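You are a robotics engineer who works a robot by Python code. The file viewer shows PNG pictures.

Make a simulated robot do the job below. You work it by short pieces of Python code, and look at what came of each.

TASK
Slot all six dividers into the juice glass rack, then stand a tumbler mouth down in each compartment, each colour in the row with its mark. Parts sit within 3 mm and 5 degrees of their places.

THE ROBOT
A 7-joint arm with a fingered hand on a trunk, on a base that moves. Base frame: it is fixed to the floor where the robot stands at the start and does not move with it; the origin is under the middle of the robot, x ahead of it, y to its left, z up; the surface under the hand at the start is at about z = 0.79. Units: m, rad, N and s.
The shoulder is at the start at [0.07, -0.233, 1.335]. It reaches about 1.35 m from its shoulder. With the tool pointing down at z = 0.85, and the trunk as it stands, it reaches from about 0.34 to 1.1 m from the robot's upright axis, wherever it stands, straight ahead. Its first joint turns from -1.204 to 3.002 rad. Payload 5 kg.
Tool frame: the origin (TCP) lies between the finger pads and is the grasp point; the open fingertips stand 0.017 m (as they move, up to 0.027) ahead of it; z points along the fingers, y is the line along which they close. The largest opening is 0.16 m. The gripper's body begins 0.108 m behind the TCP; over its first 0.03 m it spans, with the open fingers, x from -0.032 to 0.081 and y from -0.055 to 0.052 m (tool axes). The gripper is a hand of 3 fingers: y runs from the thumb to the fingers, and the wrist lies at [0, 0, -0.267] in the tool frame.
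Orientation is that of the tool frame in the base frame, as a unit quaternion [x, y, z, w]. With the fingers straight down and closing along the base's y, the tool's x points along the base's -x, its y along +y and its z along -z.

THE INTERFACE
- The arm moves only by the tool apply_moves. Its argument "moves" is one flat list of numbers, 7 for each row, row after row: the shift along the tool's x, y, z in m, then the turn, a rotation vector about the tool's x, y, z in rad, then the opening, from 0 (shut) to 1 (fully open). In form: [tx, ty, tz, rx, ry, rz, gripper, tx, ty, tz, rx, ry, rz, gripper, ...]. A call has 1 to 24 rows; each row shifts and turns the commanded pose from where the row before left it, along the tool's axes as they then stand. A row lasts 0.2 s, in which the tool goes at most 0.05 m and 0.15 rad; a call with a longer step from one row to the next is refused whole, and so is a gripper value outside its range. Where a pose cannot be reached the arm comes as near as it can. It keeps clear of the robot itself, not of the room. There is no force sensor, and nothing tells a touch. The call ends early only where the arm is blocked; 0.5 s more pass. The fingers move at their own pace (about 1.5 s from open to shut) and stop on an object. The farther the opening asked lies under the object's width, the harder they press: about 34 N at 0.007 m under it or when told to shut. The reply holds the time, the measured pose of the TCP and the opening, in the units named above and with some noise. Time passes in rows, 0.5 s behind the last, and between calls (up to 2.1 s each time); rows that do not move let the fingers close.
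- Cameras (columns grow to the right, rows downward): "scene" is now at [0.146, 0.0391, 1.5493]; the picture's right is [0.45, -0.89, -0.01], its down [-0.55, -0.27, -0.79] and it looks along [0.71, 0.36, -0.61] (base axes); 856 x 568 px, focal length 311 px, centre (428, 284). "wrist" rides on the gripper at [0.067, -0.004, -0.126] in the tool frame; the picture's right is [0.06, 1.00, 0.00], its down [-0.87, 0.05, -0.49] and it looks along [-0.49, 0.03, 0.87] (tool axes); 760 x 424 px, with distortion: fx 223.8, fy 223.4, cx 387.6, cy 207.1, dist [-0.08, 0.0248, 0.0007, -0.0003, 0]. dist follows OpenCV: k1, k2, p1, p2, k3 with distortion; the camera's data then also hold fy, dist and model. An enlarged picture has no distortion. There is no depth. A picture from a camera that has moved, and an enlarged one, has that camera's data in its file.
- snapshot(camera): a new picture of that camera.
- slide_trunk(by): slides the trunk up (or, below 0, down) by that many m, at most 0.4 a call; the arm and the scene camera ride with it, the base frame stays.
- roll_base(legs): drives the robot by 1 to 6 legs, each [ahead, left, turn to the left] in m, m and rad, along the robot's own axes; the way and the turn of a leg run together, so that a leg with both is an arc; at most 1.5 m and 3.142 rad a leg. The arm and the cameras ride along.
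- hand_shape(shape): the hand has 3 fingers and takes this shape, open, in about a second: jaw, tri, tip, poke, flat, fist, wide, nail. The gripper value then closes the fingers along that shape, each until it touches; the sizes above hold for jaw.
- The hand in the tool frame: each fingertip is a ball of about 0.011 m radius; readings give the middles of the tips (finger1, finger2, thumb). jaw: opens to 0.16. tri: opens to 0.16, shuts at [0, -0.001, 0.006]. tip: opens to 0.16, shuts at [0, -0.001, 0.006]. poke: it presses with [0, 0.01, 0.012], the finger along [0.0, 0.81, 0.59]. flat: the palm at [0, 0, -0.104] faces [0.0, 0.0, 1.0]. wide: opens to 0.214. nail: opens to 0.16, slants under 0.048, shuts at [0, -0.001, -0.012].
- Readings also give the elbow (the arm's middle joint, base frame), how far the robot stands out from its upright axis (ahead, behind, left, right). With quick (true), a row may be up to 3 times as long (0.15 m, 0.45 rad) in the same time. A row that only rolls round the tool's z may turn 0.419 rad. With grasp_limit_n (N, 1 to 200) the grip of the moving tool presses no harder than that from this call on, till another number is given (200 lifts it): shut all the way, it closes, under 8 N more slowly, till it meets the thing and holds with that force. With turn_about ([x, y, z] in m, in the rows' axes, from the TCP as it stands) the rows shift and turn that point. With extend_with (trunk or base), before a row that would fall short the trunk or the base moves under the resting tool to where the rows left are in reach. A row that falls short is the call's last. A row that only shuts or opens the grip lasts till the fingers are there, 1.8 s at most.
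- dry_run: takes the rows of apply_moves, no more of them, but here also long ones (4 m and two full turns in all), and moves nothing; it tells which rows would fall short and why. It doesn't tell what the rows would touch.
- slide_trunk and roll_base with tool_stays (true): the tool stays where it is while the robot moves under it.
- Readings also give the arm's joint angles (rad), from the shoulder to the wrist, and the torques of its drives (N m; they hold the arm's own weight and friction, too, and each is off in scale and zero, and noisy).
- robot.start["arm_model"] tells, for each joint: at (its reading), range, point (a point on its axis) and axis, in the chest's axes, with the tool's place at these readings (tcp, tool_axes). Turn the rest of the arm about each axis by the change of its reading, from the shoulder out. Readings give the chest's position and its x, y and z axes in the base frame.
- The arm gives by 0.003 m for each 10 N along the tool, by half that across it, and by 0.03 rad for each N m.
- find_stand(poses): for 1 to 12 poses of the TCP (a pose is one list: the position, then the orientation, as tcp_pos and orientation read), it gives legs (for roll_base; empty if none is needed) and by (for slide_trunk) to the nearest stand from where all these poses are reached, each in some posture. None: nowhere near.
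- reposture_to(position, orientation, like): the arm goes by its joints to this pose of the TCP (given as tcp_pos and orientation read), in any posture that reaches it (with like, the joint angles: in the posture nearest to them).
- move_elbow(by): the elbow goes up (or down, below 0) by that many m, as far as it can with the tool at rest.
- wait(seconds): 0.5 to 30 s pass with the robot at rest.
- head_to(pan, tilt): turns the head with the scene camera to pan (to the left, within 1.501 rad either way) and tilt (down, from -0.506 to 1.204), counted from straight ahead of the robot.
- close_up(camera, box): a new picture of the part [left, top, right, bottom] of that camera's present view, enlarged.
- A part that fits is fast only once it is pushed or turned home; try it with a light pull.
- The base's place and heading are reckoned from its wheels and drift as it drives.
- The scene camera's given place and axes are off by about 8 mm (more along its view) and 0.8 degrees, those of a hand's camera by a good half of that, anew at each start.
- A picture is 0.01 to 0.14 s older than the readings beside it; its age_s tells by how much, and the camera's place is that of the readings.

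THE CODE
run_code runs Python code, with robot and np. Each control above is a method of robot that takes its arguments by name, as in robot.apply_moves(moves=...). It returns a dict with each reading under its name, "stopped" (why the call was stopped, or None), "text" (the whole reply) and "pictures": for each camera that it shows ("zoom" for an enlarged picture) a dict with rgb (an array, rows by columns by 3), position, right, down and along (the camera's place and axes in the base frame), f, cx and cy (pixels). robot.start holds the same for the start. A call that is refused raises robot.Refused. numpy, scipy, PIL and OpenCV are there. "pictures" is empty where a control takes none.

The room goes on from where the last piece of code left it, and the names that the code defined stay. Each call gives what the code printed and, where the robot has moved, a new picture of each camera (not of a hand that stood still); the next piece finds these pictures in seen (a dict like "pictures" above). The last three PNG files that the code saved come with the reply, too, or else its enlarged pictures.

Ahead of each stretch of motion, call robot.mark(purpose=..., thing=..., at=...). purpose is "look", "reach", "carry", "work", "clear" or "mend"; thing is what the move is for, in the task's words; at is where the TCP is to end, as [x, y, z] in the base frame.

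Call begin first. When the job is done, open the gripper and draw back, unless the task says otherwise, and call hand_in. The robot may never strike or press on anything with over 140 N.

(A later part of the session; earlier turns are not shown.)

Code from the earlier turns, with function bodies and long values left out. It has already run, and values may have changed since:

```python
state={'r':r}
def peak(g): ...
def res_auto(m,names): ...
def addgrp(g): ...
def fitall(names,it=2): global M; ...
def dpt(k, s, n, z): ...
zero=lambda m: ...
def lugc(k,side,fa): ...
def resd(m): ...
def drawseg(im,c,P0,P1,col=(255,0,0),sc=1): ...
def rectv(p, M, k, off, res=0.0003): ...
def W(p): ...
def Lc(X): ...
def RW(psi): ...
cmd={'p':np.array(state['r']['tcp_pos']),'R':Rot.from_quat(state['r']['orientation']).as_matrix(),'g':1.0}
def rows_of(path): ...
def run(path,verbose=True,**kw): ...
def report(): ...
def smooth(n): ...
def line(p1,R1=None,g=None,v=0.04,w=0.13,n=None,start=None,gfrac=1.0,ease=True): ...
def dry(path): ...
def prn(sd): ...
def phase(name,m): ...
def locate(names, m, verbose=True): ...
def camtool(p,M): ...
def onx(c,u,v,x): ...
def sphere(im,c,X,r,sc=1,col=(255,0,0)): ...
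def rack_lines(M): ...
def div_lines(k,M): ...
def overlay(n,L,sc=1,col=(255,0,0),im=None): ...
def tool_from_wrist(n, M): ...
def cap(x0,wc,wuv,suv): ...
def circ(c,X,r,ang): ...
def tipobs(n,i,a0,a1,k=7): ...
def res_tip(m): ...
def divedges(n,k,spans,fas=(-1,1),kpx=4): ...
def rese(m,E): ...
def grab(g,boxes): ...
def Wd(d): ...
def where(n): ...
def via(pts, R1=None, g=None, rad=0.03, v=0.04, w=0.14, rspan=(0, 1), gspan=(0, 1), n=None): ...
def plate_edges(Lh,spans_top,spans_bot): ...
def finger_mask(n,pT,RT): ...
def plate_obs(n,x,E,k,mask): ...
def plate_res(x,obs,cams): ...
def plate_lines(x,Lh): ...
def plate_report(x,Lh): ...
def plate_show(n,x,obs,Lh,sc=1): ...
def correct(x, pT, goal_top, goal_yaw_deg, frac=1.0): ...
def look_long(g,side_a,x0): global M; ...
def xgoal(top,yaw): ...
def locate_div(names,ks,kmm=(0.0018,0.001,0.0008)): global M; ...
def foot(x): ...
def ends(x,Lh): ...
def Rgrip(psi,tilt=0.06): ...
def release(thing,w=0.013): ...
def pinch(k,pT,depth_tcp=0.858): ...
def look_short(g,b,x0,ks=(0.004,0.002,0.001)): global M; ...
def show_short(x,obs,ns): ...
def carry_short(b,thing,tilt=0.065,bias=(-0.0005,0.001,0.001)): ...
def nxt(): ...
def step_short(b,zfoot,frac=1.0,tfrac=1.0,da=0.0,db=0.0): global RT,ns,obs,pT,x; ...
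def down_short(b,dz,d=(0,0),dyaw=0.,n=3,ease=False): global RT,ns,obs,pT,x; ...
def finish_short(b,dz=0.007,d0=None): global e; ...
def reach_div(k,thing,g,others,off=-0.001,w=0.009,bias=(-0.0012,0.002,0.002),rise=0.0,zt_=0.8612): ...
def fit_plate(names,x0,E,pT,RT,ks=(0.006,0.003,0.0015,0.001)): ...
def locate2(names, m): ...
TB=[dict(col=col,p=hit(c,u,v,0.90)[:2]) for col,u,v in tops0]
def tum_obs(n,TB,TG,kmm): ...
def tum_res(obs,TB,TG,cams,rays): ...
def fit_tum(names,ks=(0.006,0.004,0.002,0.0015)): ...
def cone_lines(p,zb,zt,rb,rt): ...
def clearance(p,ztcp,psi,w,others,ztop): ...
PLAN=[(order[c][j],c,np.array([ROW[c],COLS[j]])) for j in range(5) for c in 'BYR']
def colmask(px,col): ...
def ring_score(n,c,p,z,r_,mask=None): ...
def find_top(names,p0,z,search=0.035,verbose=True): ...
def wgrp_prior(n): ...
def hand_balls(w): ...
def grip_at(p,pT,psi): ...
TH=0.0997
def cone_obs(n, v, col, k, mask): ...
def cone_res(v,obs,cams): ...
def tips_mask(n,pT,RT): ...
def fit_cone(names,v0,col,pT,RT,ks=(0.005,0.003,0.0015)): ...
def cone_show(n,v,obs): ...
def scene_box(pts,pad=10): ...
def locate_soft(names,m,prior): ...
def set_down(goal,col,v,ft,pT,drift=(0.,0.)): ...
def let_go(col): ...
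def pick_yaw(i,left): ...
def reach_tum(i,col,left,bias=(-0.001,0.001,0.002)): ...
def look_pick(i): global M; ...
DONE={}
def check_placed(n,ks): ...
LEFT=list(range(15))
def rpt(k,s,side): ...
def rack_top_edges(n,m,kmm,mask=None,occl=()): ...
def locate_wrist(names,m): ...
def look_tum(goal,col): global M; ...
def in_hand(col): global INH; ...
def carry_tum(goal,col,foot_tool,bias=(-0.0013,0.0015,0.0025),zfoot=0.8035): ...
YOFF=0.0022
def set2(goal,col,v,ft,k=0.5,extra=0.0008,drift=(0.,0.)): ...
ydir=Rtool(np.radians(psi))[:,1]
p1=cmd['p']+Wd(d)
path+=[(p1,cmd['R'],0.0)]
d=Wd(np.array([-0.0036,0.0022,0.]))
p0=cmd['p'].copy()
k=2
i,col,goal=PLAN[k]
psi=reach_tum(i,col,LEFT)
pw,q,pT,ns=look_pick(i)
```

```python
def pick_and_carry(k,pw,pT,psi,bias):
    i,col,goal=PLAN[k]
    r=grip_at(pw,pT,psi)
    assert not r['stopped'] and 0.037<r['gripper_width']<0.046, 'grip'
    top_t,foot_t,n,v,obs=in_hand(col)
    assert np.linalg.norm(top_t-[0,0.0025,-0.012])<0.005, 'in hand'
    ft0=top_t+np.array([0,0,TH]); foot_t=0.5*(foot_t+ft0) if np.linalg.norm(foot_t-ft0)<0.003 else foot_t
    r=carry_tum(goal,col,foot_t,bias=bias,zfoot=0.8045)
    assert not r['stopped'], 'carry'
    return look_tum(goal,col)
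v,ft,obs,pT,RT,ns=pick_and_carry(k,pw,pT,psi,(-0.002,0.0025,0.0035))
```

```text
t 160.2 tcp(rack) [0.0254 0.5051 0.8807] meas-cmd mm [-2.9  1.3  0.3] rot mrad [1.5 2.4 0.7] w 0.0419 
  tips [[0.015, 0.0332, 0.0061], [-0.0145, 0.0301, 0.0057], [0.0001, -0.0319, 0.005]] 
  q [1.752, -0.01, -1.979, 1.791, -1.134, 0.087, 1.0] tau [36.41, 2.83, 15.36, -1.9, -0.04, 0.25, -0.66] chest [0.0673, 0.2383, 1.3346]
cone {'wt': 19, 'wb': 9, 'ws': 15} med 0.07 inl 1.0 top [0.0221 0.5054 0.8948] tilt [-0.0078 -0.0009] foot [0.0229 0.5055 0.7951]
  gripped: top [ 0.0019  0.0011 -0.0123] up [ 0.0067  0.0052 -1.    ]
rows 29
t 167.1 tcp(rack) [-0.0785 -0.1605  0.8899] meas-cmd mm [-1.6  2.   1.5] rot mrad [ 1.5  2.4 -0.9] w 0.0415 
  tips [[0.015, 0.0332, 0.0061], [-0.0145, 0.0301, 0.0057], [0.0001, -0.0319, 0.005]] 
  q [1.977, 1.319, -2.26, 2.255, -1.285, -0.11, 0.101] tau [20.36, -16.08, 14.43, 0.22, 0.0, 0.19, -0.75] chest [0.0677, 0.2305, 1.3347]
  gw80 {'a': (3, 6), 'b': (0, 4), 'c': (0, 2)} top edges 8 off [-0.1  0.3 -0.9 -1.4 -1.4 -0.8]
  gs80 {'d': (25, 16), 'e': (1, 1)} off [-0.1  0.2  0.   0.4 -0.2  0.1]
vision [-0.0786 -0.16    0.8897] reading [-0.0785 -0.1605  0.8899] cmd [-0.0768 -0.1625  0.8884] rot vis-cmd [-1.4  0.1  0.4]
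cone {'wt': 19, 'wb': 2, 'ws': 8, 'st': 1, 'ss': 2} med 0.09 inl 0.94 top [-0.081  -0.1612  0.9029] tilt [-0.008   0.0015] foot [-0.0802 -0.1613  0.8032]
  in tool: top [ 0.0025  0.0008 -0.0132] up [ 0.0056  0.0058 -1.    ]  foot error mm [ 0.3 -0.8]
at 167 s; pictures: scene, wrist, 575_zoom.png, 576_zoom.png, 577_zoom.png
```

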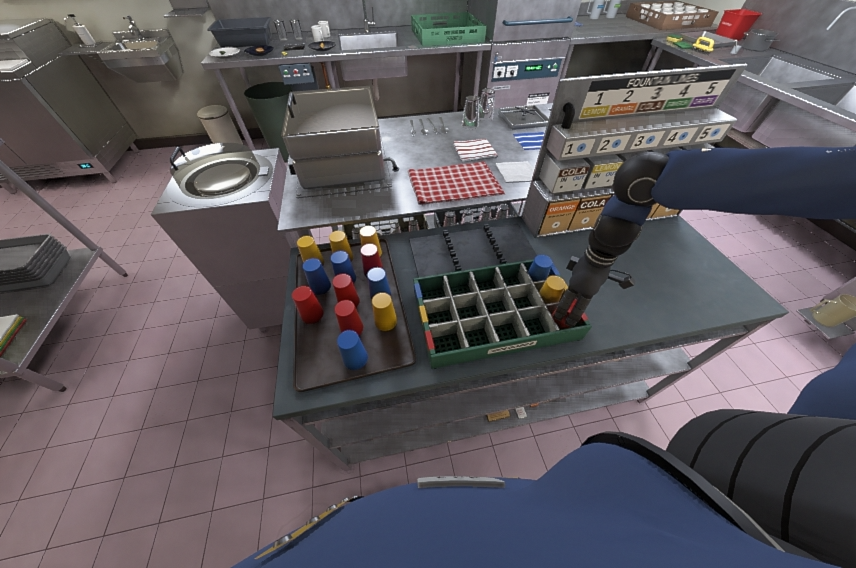

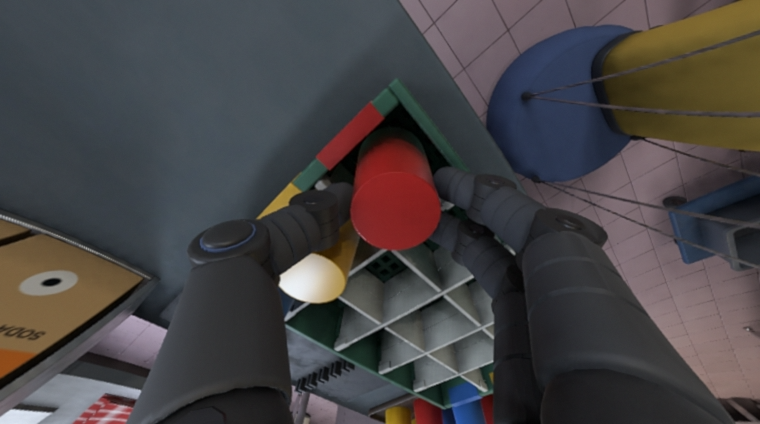

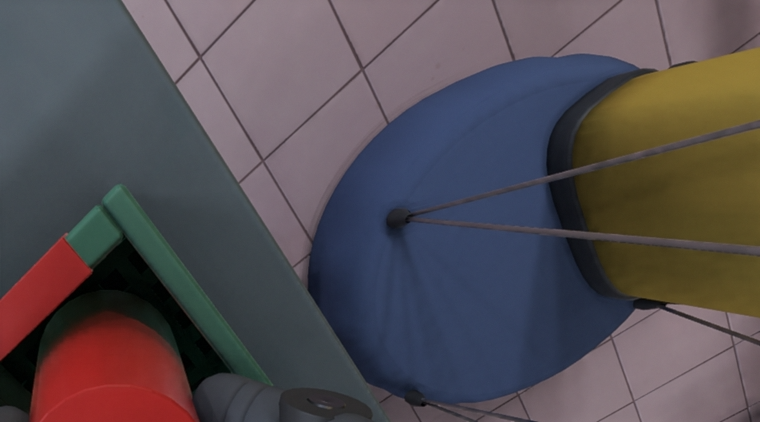

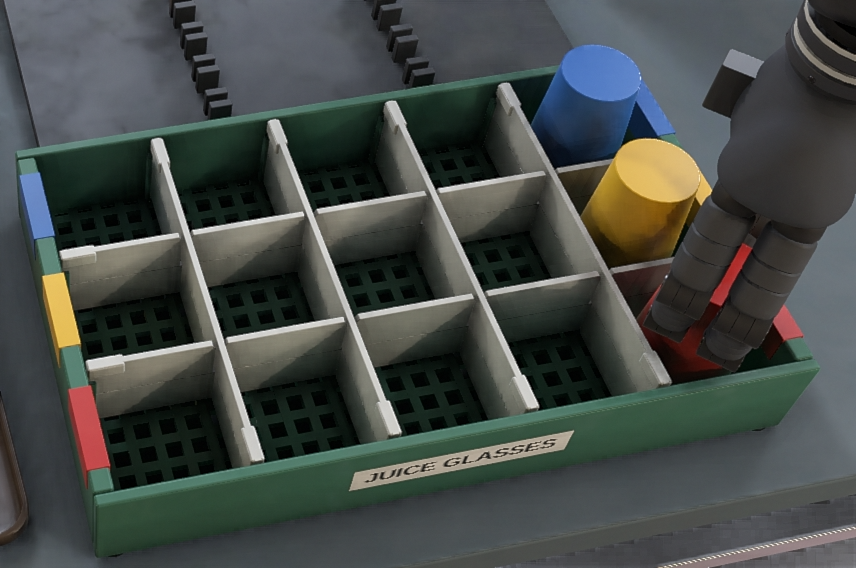

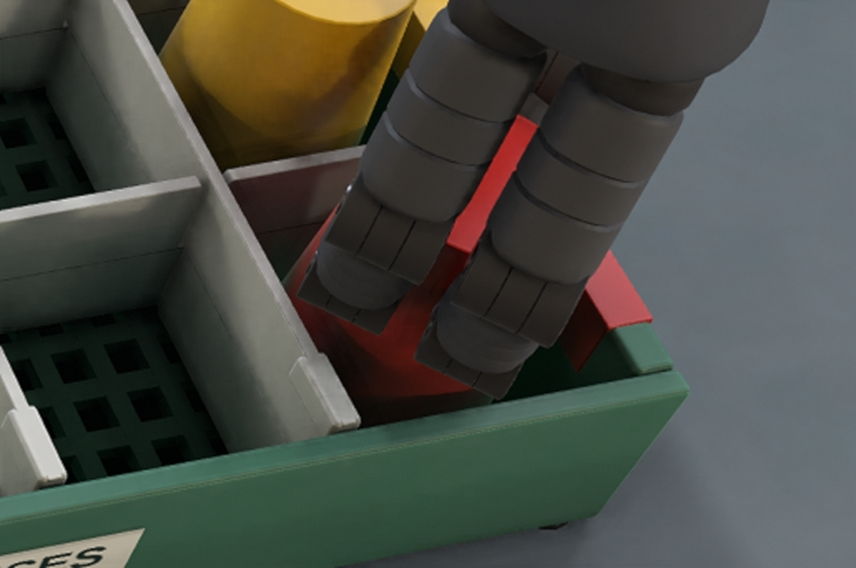

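```python
def finish(k,v,ft,kk=0.7):
    i,col,goal=PLAN[k]
    r=set2(goal,col,v,ft,k=kk); assert not r['stopped']
    v,ft,obs,pT,RT,ns=look_tum(goal,col)
    mid=0.5*(v[:2]+ft[:2]); err=np.linalg.norm(mid-goal)
    assert err<0.0021 and ft[2]<0.7991+0.0022, ('not seated/centred',mid-goal,ft[2])
    let_go(col); LEFT.remove(i); DONE[k]=mid
def fetch(k,bias):
    i,col,goal=PLAN[k]
    psi=reach_tum(i,col,LEFT); assert not state['r']['stopped']
    pw,q,pT,ns=look_pick(i); state['pick']=(pw,q,pT,ns,psi)
    check_placed(ns[2],[j for j in range(max(0,k-3),k)])
    assert q>=12 and np.linalg.norm(pw-TB[i]['p'])<0.004, 'tumbler moved or unclear'
    return pick_and_carry(k,pw,pT,psi,bias)
finish(2,v,ft)
v,ft,obs,pT,RT,ns=fetch(3,(-0.002,0.0022,0.003))
```

```text
t 167.8 tcp(rack) [-0.0774 -0.1595  0.8845] meas-cmd mm [-0.4  2.4  1. ] rot mrad [1.5 2.4 0.7] w 0.0417 
  tips [[0.015, 0.0332, 0.0061], [-0.0145, 0.0301, 0.0057], [0.0001, -0.0319, 0.005]] 
  q [1.969, 1.314, -2.262, 2.25, -1.274, -0.113, 0.101] tau [20.85, -14.41, 13.59, 0.32, -0.13, 0.06, -0.77] chest [0.0679, 0.2307, 1.3348]
  gw81 {'a': (2, 6), 'b': (0, 4), 'c': (0, 2)} top edges 8 off [ 0.5  0.6 -1.5 -3.4 -0.6  0.3]
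  gs81 {'d': (24, 17), 'e': (1, 1)} off [-0.   0.2  0.   0.3 -0.1  0.2]
vision [-0.0771 -0.1589  0.8857] reading [-0.0774 -0.1595  0.8845] cmd [-0.077  -0.1619  0.8835] rot vis-cmd [-0.8  0.9  0.5]
cone {'wt': 19, 'ws': 8, 'st': 1, 'ss': 1} med 0.04 inl 1.0 top [-0.0792 -0.16    0.899 ] tilt [-0.0017  0.0002] foot [-0.0791 -0.16    0.7993]
  in tool: top [ 0.0023  0.0008 -0.0133] up [ 0.0023  0.0014 -1.    ]  foot error mm [1.4 0.5]
reach 13 B yaw -135 clear 14 rows 19
t 173.1 tcp(rack) [-0.0599  0.3952  0.9274] meas-cmd mm [-2.7 -1.7  0.4] rot mrad [-0.9  3.9  0.7] w 0.0671 
  tips [[0.0148, 0.044, 0.0063], [-0.0143, 0.0437, 0.0056], [0.0006, -0.0463, 0.0041]] 
  q [1.81, 0.171, -1.93, 2.145, -1.182, 0.03, 1.152] tau [34.4, 2.64, 14.36, -1.12, 0.02, 0.19, -0.67] chest [0.0678, 0.2377, 1.3337]
  gs82 {'c': (27, 22)} off [-0.1  0.2  0.   0.2 -0.1  0.4]
top at [-0.0597  0.3994] moved mm [ 0.  -0.1] inliers 21 / 24
vision [-0.0593  0.3961  0.928 ] reading [-0.0599  0.3952  0.9274] cmd [-0.0572  0.3969  0.927 ] rot vis-cmd [-1.5  4.4  0.9]
  placed 0 B error mm [ 1.2 -0.6] inliers 24
  placed 1 Y error mm [-0.1  1. ] inliers 23
  placed 2 R error mm [ 1.8 -0.1] inliers 21
t 175.8 tcp(rack) [-0.0583  0.4     0.8867] meas-cmd mm [-2.3  1.3  3.7] rot mrad [ 1.5  2.4 -0.9] w 0.0408 
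  tips [[0.0146, 0.0322, 0.0065], [-0.015, 0.0316, 0.0075], [-0.0003, -0.0325, 0.0047]] 
  q [1.759, 0.154, -1.977, 2.114, -1.155, -0.03, 1.131] tau [33.55, 2.22, 14.65, -1.0, -0.06, 0.14, -0.7] chest [0.0674, 0.2378, 1.3313]
cone {'wt': 20, 'wb': 11, 'ws': 15} med 0.08 inl 1.0 top [-0.0607  0.4009  0.895 ] tilt [-0.0042  0.0055] foot [-0.0603  0.4003  0.7953]
  gripped: top [ 0.0003  0.0031 -0.0085] up [-0.0016  0.0083 -1.    ]
rows 24
t 181.0 tcp(rack) [ 0.0834 -0.0819  0.8947] meas-cmd mm [-1.3  1.9  2. ] rot mrad [ 1.5  2.4 -0.9] w 0.0411 
  tips [[0.0146, 0.0322, 0.0065], [-0.0153, 0.0327, 0.0061], [-0.0003, -0.0325, 0.0047]] 
  q [1.894, 0.977, -2.192, 1.983, -1.183, 0.023, 0.169] tau [30.25, -9.36, 15.48, -0.37, 0.05, 0.02, -0.65] chest [0.0698, 0.2331, 1.3329]
  gw84 {'a': (10, 0), 'b': (0, 2), 'c': (7, 0)} top edges 63 off [ 1.6  0.5  1.  -1.7  0.4  0.3]
  gs84 {'d': (26, 22), 'e': (0, 3)} off [ 0.1  0.3 -0.  -0.1  0.1  0.5]
vision [ 0.0829 -0.083   0.8947] reading [ 0.0834 -0.0819  0.8947] cmd [ 0.0847 -0.0838  0.8927] rot vis-cmd [-2.1  3.   0.7]
cone {'wt': 20, 'ws': 9, 'st': 7, 'ss': 9} med 0.08 inl 0.89 top [ 0.0806 -0.0811  0.9035] tilt [-0.0036  0.0107] foot [ 0.0809 -0.0822  0.8038]
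  in tool: top [ 0.0004  0.003  -0.0088] up [-0.0014  0.0108 -0.9999]  foot error mm [ 0.4 -2.2]
at 181 s; pictures: scene, wrist, 595_zoom.png, 596_zoom.png, 597_zoom.png
```

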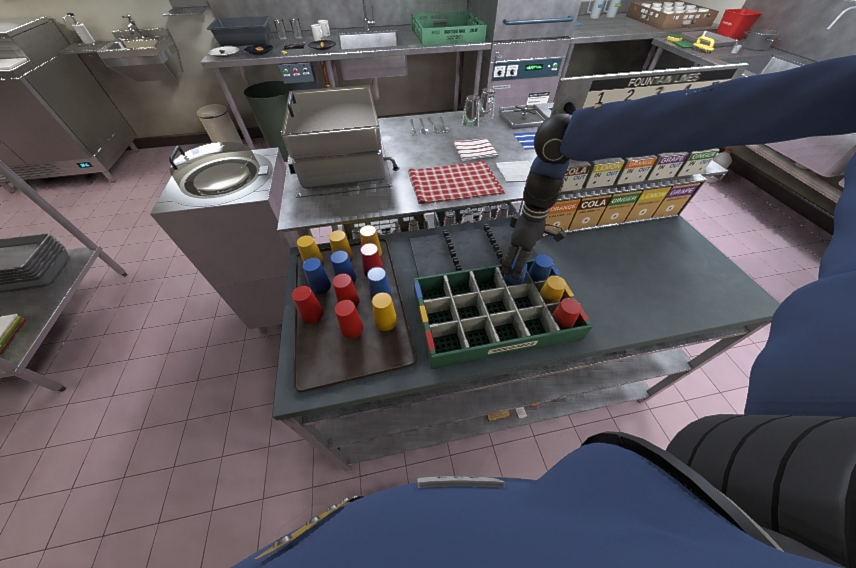

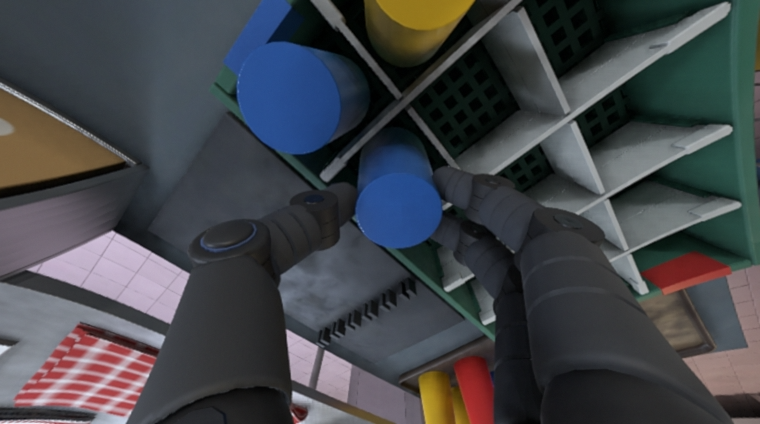

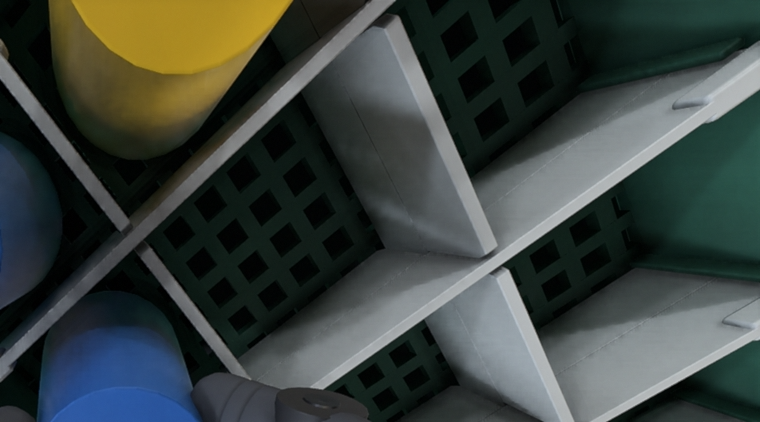

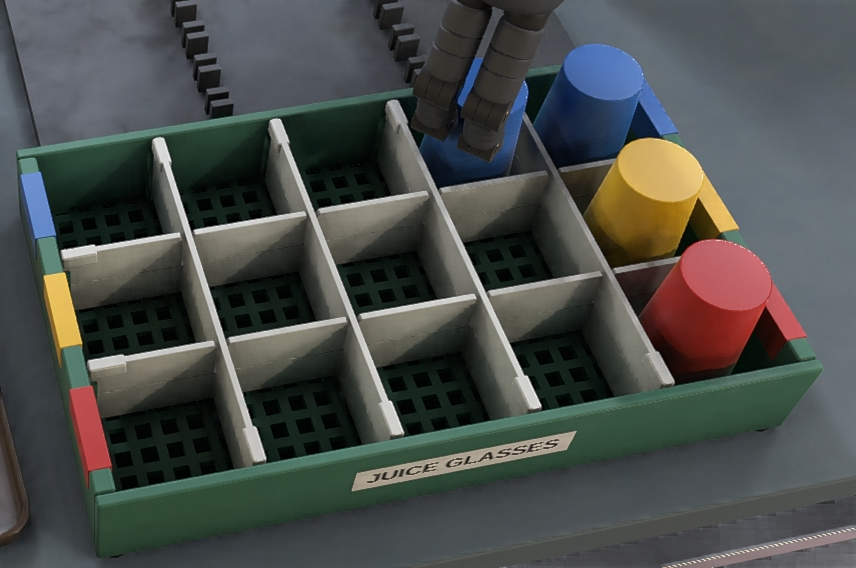

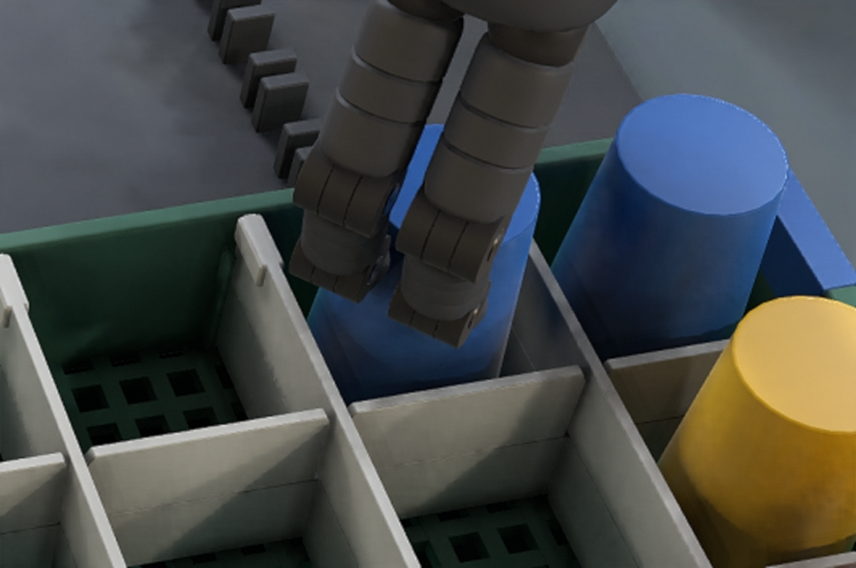

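```python
def finish(k,v,ft,kk=0.9,drift=(0.0008,0.)):
    i,col,goal=PLAN[k]
    fe=np.r_[0.4*v[:2]+0.6*ft[:2],ft[2]]
    r=set2(goal,col,v,fe,k=kk,drift=drift); assert not r['stopped']
    v,ft,obs,pT,RT,ns=look_tum(goal,col); state['look']=(v,ft,obs,pT,RT,ns)
    mid=0.5*(v[:2]+ft[:2]); err=np.linalg.norm(mid-goal)
    assert err<0.0021 and ft[2]<0.7991+0.0022, ('not seated/centred',mid-goal,ft[2])
    let_go(col); LEFT.remove(i); DONE[k]=mid
finish(3,v,ft)
v,ft,obs,pT,RT,ns=fetch(4,(-0.0012,0.0016,0.0025))
```

```text
t 181.8 tcp(rack) [ 0.0821 -0.0811  0.8898] meas-cmd mm [-1.6  1.2  2.6] rot mrad [1.5 2.4 0.7] w 0.0415 
  tips [[0.0146, 0.0322, 0.0065], [-0.0153, 0.0327, 0.0061], [-0.0003, -0.0325, 0.0047]] 
  q [1.885, 0.976, -2.19, 1.981, -1.178, 0.017, 0.171] tau [29.29, -8.76, 15.4, -1.04, 0.06, 0.11, -0.67] chest [0.0696, 0.2331, 1.3329]
  gw85 {'a': (11, 0), 'b': (0, 2), 'c': (8, 0)} top edges 61 off [ 0.8 -0.1  0.5 -3.   0.6  0.7]
  gs85 {'d': (24, 22), 'e': (0, 2)} off [0.2 0.3 0.1 0.1 0.1 0.5]
vision [ 0.0825 -0.0806  0.8904] reading [ 0.0821 -0.0811  0.8898] cmd [ 0.0837 -0.0822  0.8872] rot vis-cmd [-1.2  2.4  1.2]
cone {'wt': 20, 'ws': 10, 'st': 8, 'ss': 6} med 0.08 inl 0.98 top [ 0.0804 -0.079   0.8993] tilt [-0.0009 -0.0001] foot [ 0.0804 -0.079   0.7996]
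  in tool: top [ 0.0003  0.0027 -0.009 ] up [ 0.0032  0.0015 -1.    ]  foot error mm [-0.1  1. ]
reach 11 Y yaw -135 clear 14 rows 14
t 186.8 tcp(rack) [0.0392 0.3075 0.9294] meas-cmd mm [-2.1  1.5  2.4] rot mrad [1.5 2.4 0.7] w 0.0676 
  tips [[0.0153, 0.0442, 0.006], [-0.0145, 0.0438, 0.006], [-0.0002, -0.0457, 0.005]] 
  q [1.813, 0.354, -1.977, 2.042, -1.187, 0.058, 0.867] tau [35.29, 0.74, 14.76, -1.73, -0.07, 0.19, -0.65] chest [0.068, 0.237, 1.3354]
  gs86 {'c': (27, 21)} off [0.1 0.2 0.1 0.2 0.2 0.5]
top at [0.0384 0.3082] moved mm [-0.3 -0.3] inliers 19 / 23
vision [0.0391 0.3075 0.9294] reading [0.0392 0.3075 0.9294] cmd [0.0413 0.306  0.927 ] rot vis-cmd [1.1 2.2 2.3]
  placed 1 Y error mm [-0.1  1. ] inliers 23
  placed 2 R error mm [ 1.8 -0.2] inliers 21
  placed 3 B error mm [0.4 1.1] inliers 22
t 189.4 tcp(rack) [0.04   0.307  0.8833] meas-cmd mm [-2.1  1.9  1.7] rot mrad [ 1.5  2.4 -0.9] w 0.0428 
  tips [[0.0145, 0.0313, 0.0059], [-0.0148, 0.0337, 0.0059], [0.0001, -0.0318, 0.0055]] 
  q [1.749, 0.347, -2.007, 2.012, -1.164, -0.005, 0.843] tau [35.66, 0.1, 14.82, -0.24, -0.01, 0.04, -0.67] chest [0.0681, 0.2371, 1.3354]
cone {'wt': 21, 'wb': 10, 'ws': 14} med 0.05 inl 0.98 top [0.0375 0.3089 0.8948] tilt [-0.01    0.0054] foot [0.0385 0.3084 0.7951]
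  gripped: top [-0.0003  0.0035 -0.0123] up [ 0.0034  0.0116 -1.    ]
rows 20
t 193.9 tcp(rack) [ 0.003  -0.0812  0.8929] meas-cmd mm [0.1 2.8 3.5] rot mrad [1.5 2.4 0.7] w 0.0424 
  tips [[0.0145, 0.0313, 0.0059], [-0.0148, 0.0337, 0.0059], [-0.0006, -0.0317, 0.0056]] 
  q [1.927, 1.068, -2.229, 2.162, -1.197, -0.049, 0.246] tau [26.15, -10.63, 13.89, -0.24, 0.07, 0.13, -0.78] chest [0.0686, 0.2316, 1.3337]
  gw88 {'a': (8, 0), 'b': (0, 7), 'c': (3, 0)} top edges 53 off [-0.4  0.1  0.6 -1.4  1.1 -0.6]
  gs88 {'d': (17, 22), 'e': (3, 4)} off [-0.1  0.1 -0.   0.3 -0.2  0.4]
vision [ 0.0023 -0.0816  0.8924] reading [ 0.003  -0.0812  0.8929] cmd [ 0.0029 -0.084   0.8894] rot vis-cmd [-2.3  3.4  0.5]
cone {'wt': 21, 'ws': 8, 'st': 3, 'ss': 8} med 0.06 inl 0.95 top [ 0.0001 -0.0786  0.9047] tilt [-0.0081  0.0069] foot [ 0.0009 -0.0793  0.805 ]
  in tool: top [-0.0005  0.0036 -0.0123] up [ 0.0048  0.0113 -0.9999]  foot error mm [0.9 0.7]
at 194 s; pictures: scene, wrist, 615_zoom.png, 616_zoom.png, 617_zoom.png
```

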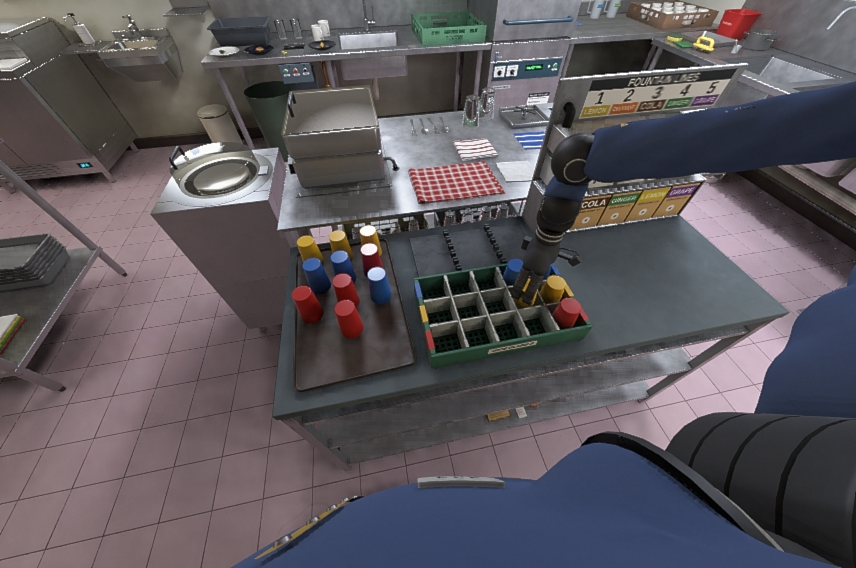

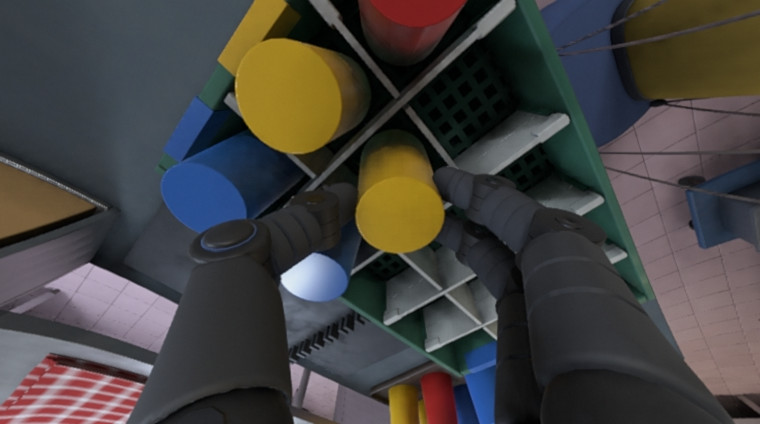

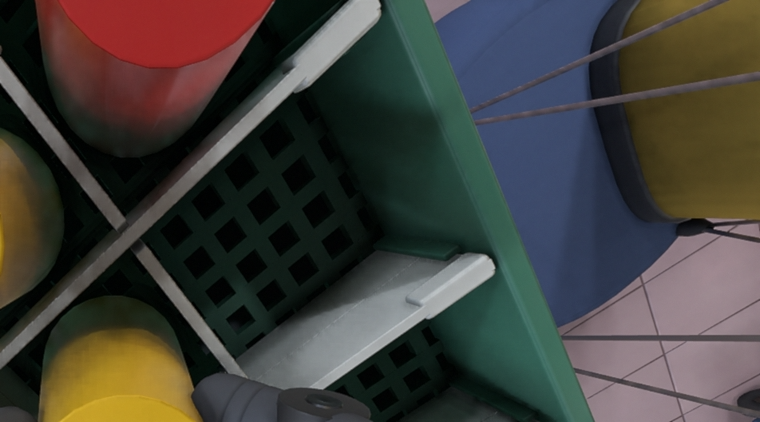

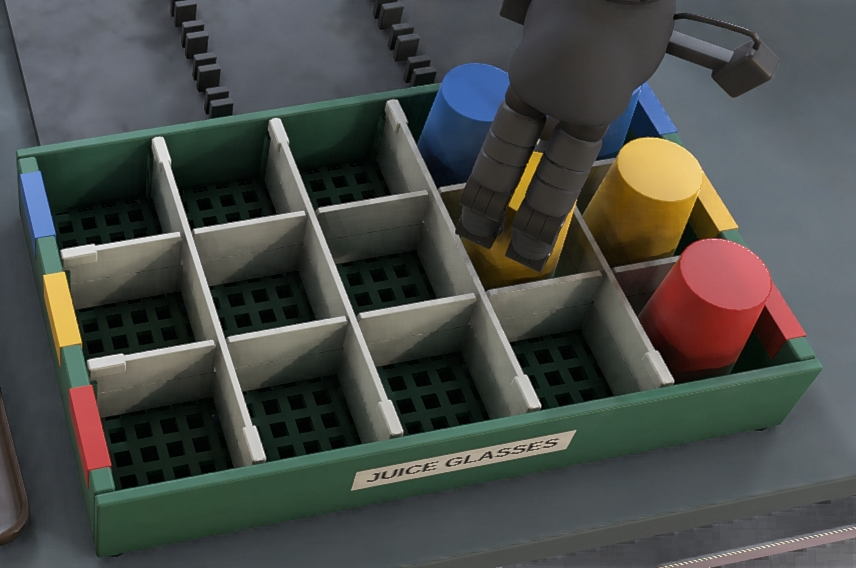

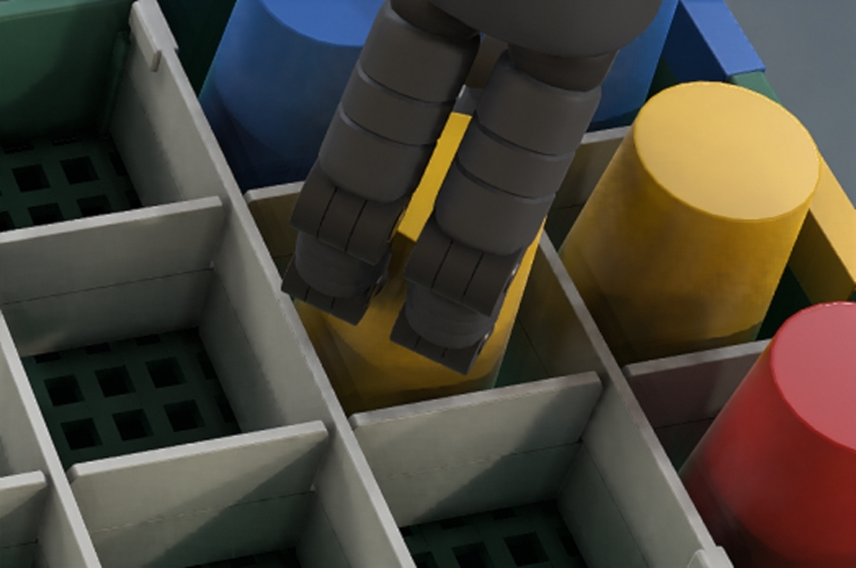

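```python
def finish(k,v,ft,kk=0.9,drift=(0.0008,0.0003)):
    i,col,goal=PLAN[k]
    fe=np.r_[0.7*v[:2]+0.3*ft[:2],ft[2]]
    r=set2(goal,col,v,fe,k=kk,drift=drift); assert not r['stopped']
    v,ft,obs,pT,RT,ns=look_tum(goal,col); state['look']=(v,ft,obs,pT,RT,ns)
    mid=0.5*(v[:2]+ft[:2]); err=np.linalg.norm(mid-goal)
    assert err<0.0021 and ft[2]<0.7991+0.0022, ('not seated/centred',mid-goal,ft[2])
    let_go(col); LEFT.remove(i); DONE[k]=mid
finish(4,v,ft,drift=(0.0004,0.0002))
v,ft,obs,pT,RT,ns=fetch(5,(-0.0008,0.0022,0.003))
```

```text
t 194.6 tcp(rack) [ 0.0015 -0.0828  0.8855] meas-cmd mm [-0.8  2.5  2.8] rot mrad [1.5 2.4 0.7] w 0.0427 
  tips [[0.0145, 0.0313, 0.0059], [-0.0148, 0.0337, 0.0059], [-0.0003, -0.0317, 0.0052]] 
  q [1.915, 1.07, -2.229, 2.159, -1.19, -0.058, 0.239] tau [24.3, -10.6, 13.14, -0.25, 0.28, 0.19, -0.73] chest [0.0683, 0.2316, 1.3339]
  gw89 {'a': (3, 0), 'b': (0, 6), 'c': (3, 0)} top edges 35 off [ 0.8  0.   0.1 -2.1  1.1 -1.1]
  gs89 {'d': (19, 22), 'e': (2, 3)} off [-0.1  0.1 -0.3  0.2 -0.3  0.4]
vision [ 0.0012 -0.0827  0.8865] reading [ 0.0015 -0.0828  0.8855] cmd [ 0.0022 -0.0852  0.8827] rot vis-cmd [-0.7  2.4  1. ]
cone {'wt': 21, 'ws': 6, 'st': 3, 'ss': 7} med 0.06 inl 0.95 top [-0.0007 -0.08    0.8992] tilt [-0.0009  0.0012] foot [-0.0006 -0.0801  0.7995]
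  in tool: top [-0.0006  0.0033 -0.0127] up [ 0.002   0.0026 -1.    ]  foot error mm [-0.6 -0.1]
reach 10 R yaw -135 clear 14 rows 17
t 199.6 tcp(rack) [0.0358 0.4034 0.9323] meas-cmd mm [-0.8  1.8  5.3] rot mrad [-0.9  3.9 -0.9] w 0.068 
  tips [[0.0144, 0.044, 0.0069], [-0.0146, 0.0437, 0.006], [-0.0005, -0.0455, 0.0048]] 
  q [1.799, 0.187, -1.937, 1.944, -1.194, 0.093, 0.949] tau [35.56, 2.44, 15.55, -1.77, 0.08, 0.19, -0.71] chest [0.0691, 0.2375, 1.3366]
  gs90 {'c': (22, 21)} off [-0.   0.1  0.1  0.3  0.1  0.4]
top at [0.0343 0.4055] moved mm [0.3 1.3] inliers 21 / 23
vision [0.0358 0.4036 0.9334] reading [0.0358 0.4034 0.9323] cmd [0.0365 0.4016 0.927 ] rot vis-cmd [ 0.2  3.4 -1.2]
  placed 2 R error mm [ 1.7 -0.2] inliers 21
  placed 3 B error mm [0.3 1.1] inliers 22
  placed 4 Y error mm [-0.3 -0.2] inliers 22
t 202.3 tcp(rack) [0.0336 0.4053 0.8799] meas-cmd mm [-3.1  3.4  2.3] rot mrad [1.5 2.4 0.7] w 0.0443 
  tips [[0.0152, 0.0335, 0.0056], [-0.0154, 0.033, 0.0058], [0.0004, -0.0336, 0.0048]] 
  q [1.738, 0.171, -1.983, 1.916, -1.159, 0.028, 0.932] tau [36.34, 2.47, 14.87, -1.53, 0.09, 0.28, -0.79] chest [0.0687, 0.2376, 1.3367]
cone {'wt': 21, 'wb': 10, 'ws': 15} med 0.06 inl 1.0 top [0.0321 0.4068 0.8944] tilt [-0.0088  0.0053] foot [0.033  0.4063 0.7947]
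  gripped: top [ 0.0002  0.0032 -0.0147] up [ 0.0014  0.0119 -1.    ]
rows 24
t 207.7 tcp(rack) [-0.0782 -0.0835  0.8896] meas-cmd mm [-0.4  0.4  3.2] rot mrad [1.5 2.4 0.7] w 0.0432 
  tips [[0.0152, 0.0335, 0.0056], [-0.0154, 0.033, 0.0058], [-0.0001, -0.0321, 0.0051]] 
  q [1.93, 1.164, -2.243, 2.325, -1.23, -0.127, 0.307] tau [22.3, -11.0, 13.47, 1.11, 0.12, 0.0, -0.69] chest [0.0674, 0.2319, 1.3354]
  gw92 {'a': (3, 0), 'b': (0, 8), 'c': (0, 0)} top edges 15 off [ 0.4  1.2 -0.  -2.3  0.9 -0.3]
  gs92 {'d': (16, 16), 'e': (3, 1)} off [-0.2  0.3 -0.2 -0.  -0.3  0.5]
vision [-0.0778 -0.0822  0.8909] reading [-0.0782 -0.0835  0.8896] cmd [-0.0777 -0.084   0.8864] rot vis-cmd [-2.2  2.8  0.1]
cone {'wt': 21, 'ws': 6, 'st': 1, 'ss': 1} med 0.08 inl 0.97 top [-0.0802 -0.0798  0.906 ] tilt [-0.0036  0.0128] foot [-0.0798 -0.081   0.8063]
  in tool: top [ 0.0001  0.0034 -0.015 ] up [-0.003   0.012  -0.9999]  foot error mm [ 0.7 -1. ]
at 208 s; pictures: scene, wrist, 635_zoom.png, 636_zoom.png, 637_zoom.png
```

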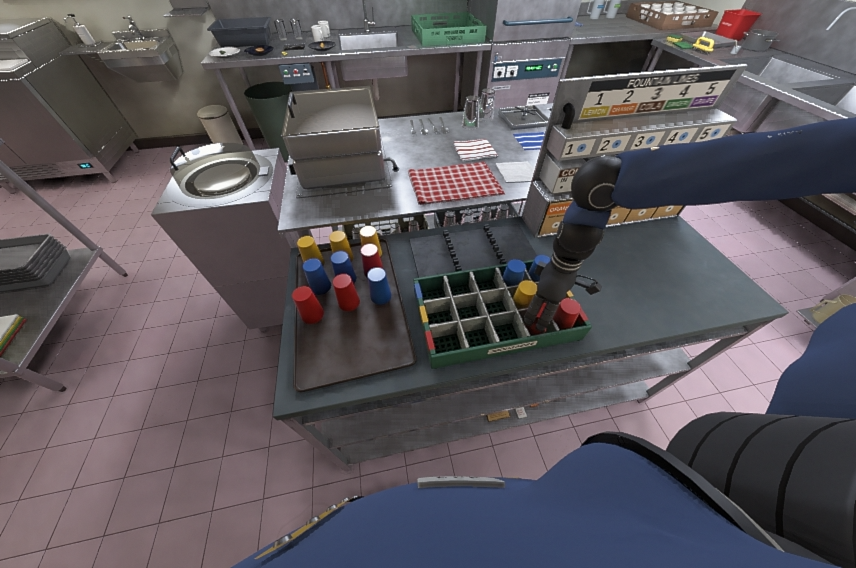

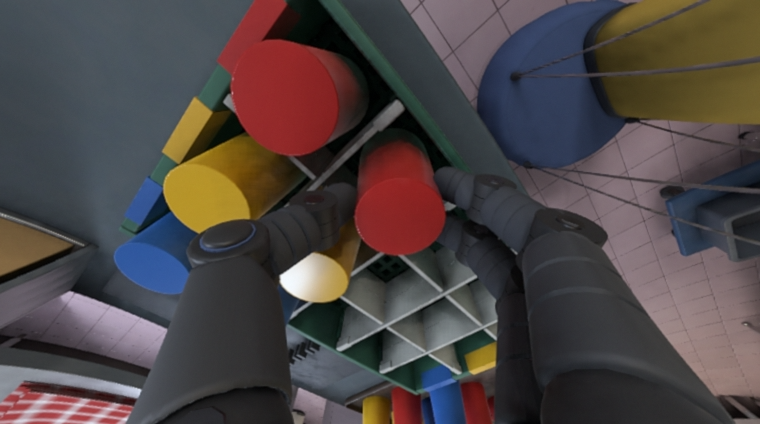

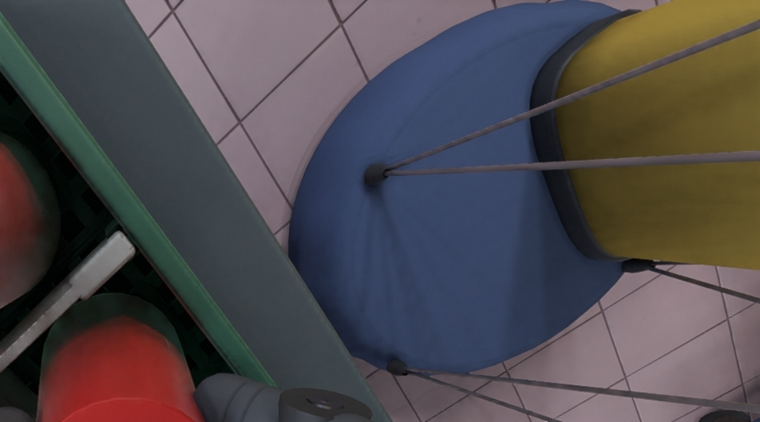

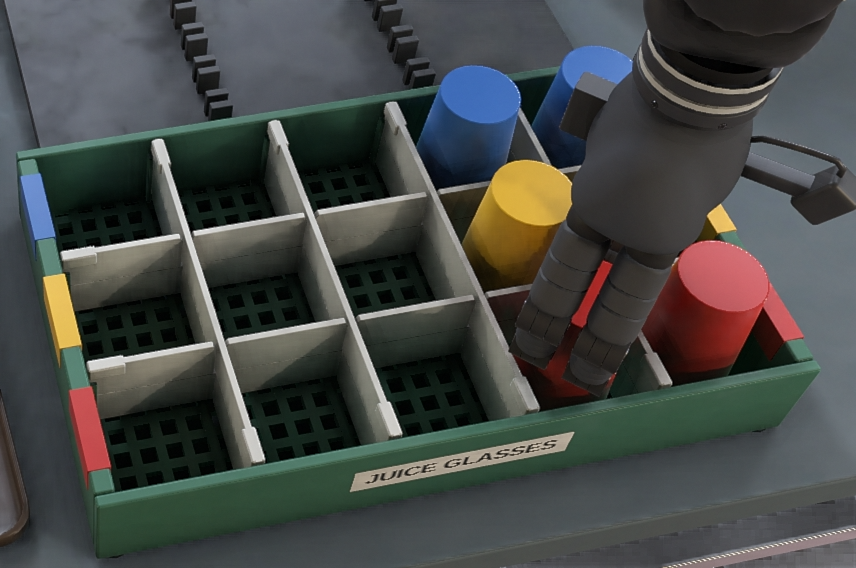

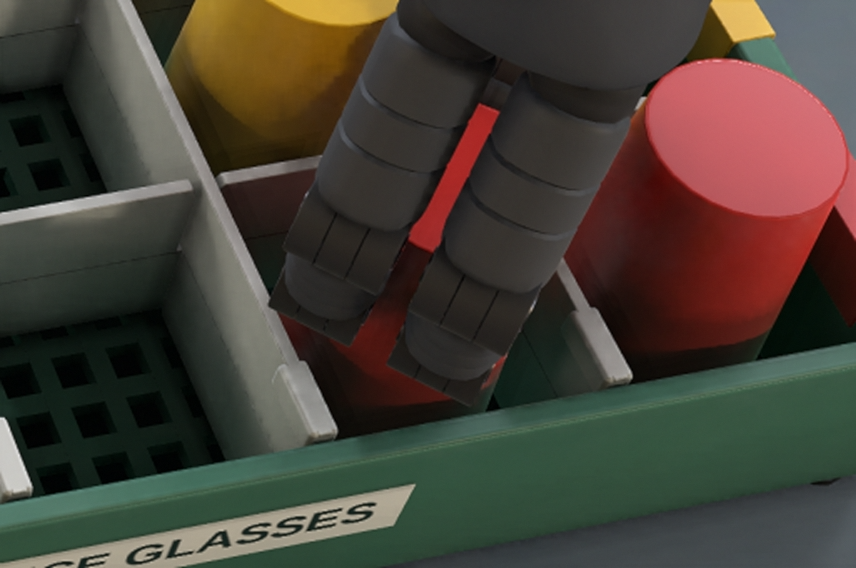

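```python
finish(5,v,ft,drift=(0.0006,0.0003))
v,ft,obs,pT,RT,ns=fetch(6,(-0.0010,0.0018,0.003))
```

```text
t 208.3 tcp(rack) [-0.0797 -0.0822  0.8819] meas-cmd mm [-1.1  1.9  3.4] rot mrad [1.5 2.4 0.7] w 0.0434 
  tips [[0.0145, 0.0321, 0.0056], [-0.0151, 0.0318, 0.0061], [-0.0001, -0.0321, 0.0051]] 
  q [1.915, 1.162, -2.244, 2.321, -1.22, -0.141, 0.304] tau [21.38, -11.26, 11.9, 1.99, 0.19, 0.34, -0.72] chest [0.0674, 0.2319, 1.3355]
  gw93 {'a': (0, 0), 'b': (0, 8), 'c': (0, 0)} top edges 11 off [ 0.6 -0.4  0.1 -1.8  2.1 -0.9]
  gs93 {'d': (17, 15), 'e': (3, 1)} off [-0.2  0.3 -0.2 -0.1 -0.3  0.5]
vision [-0.079  -0.0815  0.8836] reading [-0.0797 -0.0822  0.8819] cmd [-0.0786 -0.0841  0.8785] rot vis-cmd [-1.6  2.5  0.5]
cone {'wt': 21, 'ws': 3, 'st': 1} med 0.06 inl 0.96 top [-0.0814 -0.0796  0.8993] tilt [-0.0022  0.0023] foot [-0.0811 -0.0798  0.7996]
  in tool: top [ 0.0003  0.003  -0.0156] up [ 0.0028  0.0039 -1.    ]  foot error mm [-0.6  0.2]
reach 8 B yaw -135 clear 14 rows 16
t 213.3 tcp(rack) [0.134  0.3147 0.9266] meas-cmd mm [-1.   4.3 -0.4] rot mrad [1.5 2.4 0.7] w 0.0674 
  tips [[0.0145, 0.0445, 0.0059], [-0.0145, 0.0455, 0.0072], [-0.0006, -0.0457, 0.0051]] 
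  q [1.817, 0.316, -2.012, 1.815, -1.166, 0.138, 0.693] tau [38.46, 1.58, 15.17, -2.45, 0.09, 0.11, -0.7] chest [0.0676, 0.2367, 1.3336]
  gs94 {'c': (19, 22)} off [-0.   0.1  0.1  0.4 -0.   0.2]
top at [0.1328 0.3132] moved mm [0.4 0.2] inliers 23 / 23
vision [0.1345 0.3133 0.9273] reading [0.134  0.3147 0.9266] cmd [0.135  0.3104 0.927 ] rot vis-cmd [0.4 2.7 0.6]
  placed 3 B error mm [0.2 1. ] inliers 22
  placed 4 Y error mm [-0.4 -0.2] inliers 22
  placed 5 R error mm [-0.3  0. ] inliers 24
t 215.8 tcp(rack) [0.1329 0.3112 0.8817] meas-cmd mm [-1.9  2.4 -2. ] rot mrad [1.5 2.4 0.7] w 0.0435 
  tips [[0.0148, 0.0303, 0.006], [-0.0156, 0.0316, 0.0067], [0.0005, -0.0326, 0.0047]] 
  q [1.77, 0.307, -2.046, 1.798, -1.127, 0.091, 0.682] tau [37.93, 0.43, 15.02, -1.26, -0.11, 0.14, -0.57] chest [0.0684, 0.2372, 1.3337]
cone {'wt': 22, 'wb': 11, 'ws': 14} med 0.06 inl 1.0 top [0.1321 0.3142 0.8951] tilt [-0.0085 -0.0016] foot [0.1329 0.3143 0.7954]
  gripped: top [-0.0011  0.0018 -0.0132] up [ 0.0072  0.0068 -1.    ]
rows 18
t 220.0 tcp(rack) [ 0.0782 -0.0023  0.8888] meas-cmd mm [-3.3  1.6  0.8] rot mrad [1.5 2.4 0.7] w 0.0419 
  tips [[0.0148, 0.0303, 0.006], [-0.0156, 0.0316, 0.0067], [0.0005, -0.0326, 0.0047]] 
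  q [1.855, 0.859, -2.169, 2.025, -1.154, 0.002, 0.326] tau [32.46, -6.74, 15.06, -0.69, 0.01, 0.03, -0.68] chest [0.0695, 0.2338, 1.3368]
  gw96 {'a': (8, 0), 'b': (0, 0), 'c': (0, 0)} top edges 58 off [ 0.5  0.4  0.7  0.2  0.1 -0.9]
  gs96 {'d': (19, 21), 'e': (2, 0)} off [-0.2 -0.   0.   0.5 -0.2  0.5]
vision [ 0.0789 -0.0027  0.8885] reading [ 0.0782 -0.0023  0.8888] cmd [ 0.0815 -0.0039  0.888 ] rot vis-cmd [-0.7  2.6  0.2]
cone {'wt': 20, 'ws': 8, 'st': 9, 'ss': 7} med 0.09 inl 0.98 top [ 0.0783 -0.0002  0.9019] tilt [0.0057 0.0052] foot [ 0.0778 -0.0007  0.8022]
  in tool: top [-0.0014  0.0022 -0.0133] up [-0.0054  0.001  -1.    ]  foot error mm [-2.7 -0.7]
at 220 s; pictures: scene, wrist, 655_zoom.png, 656_zoom.png, 657_zoom.png
```

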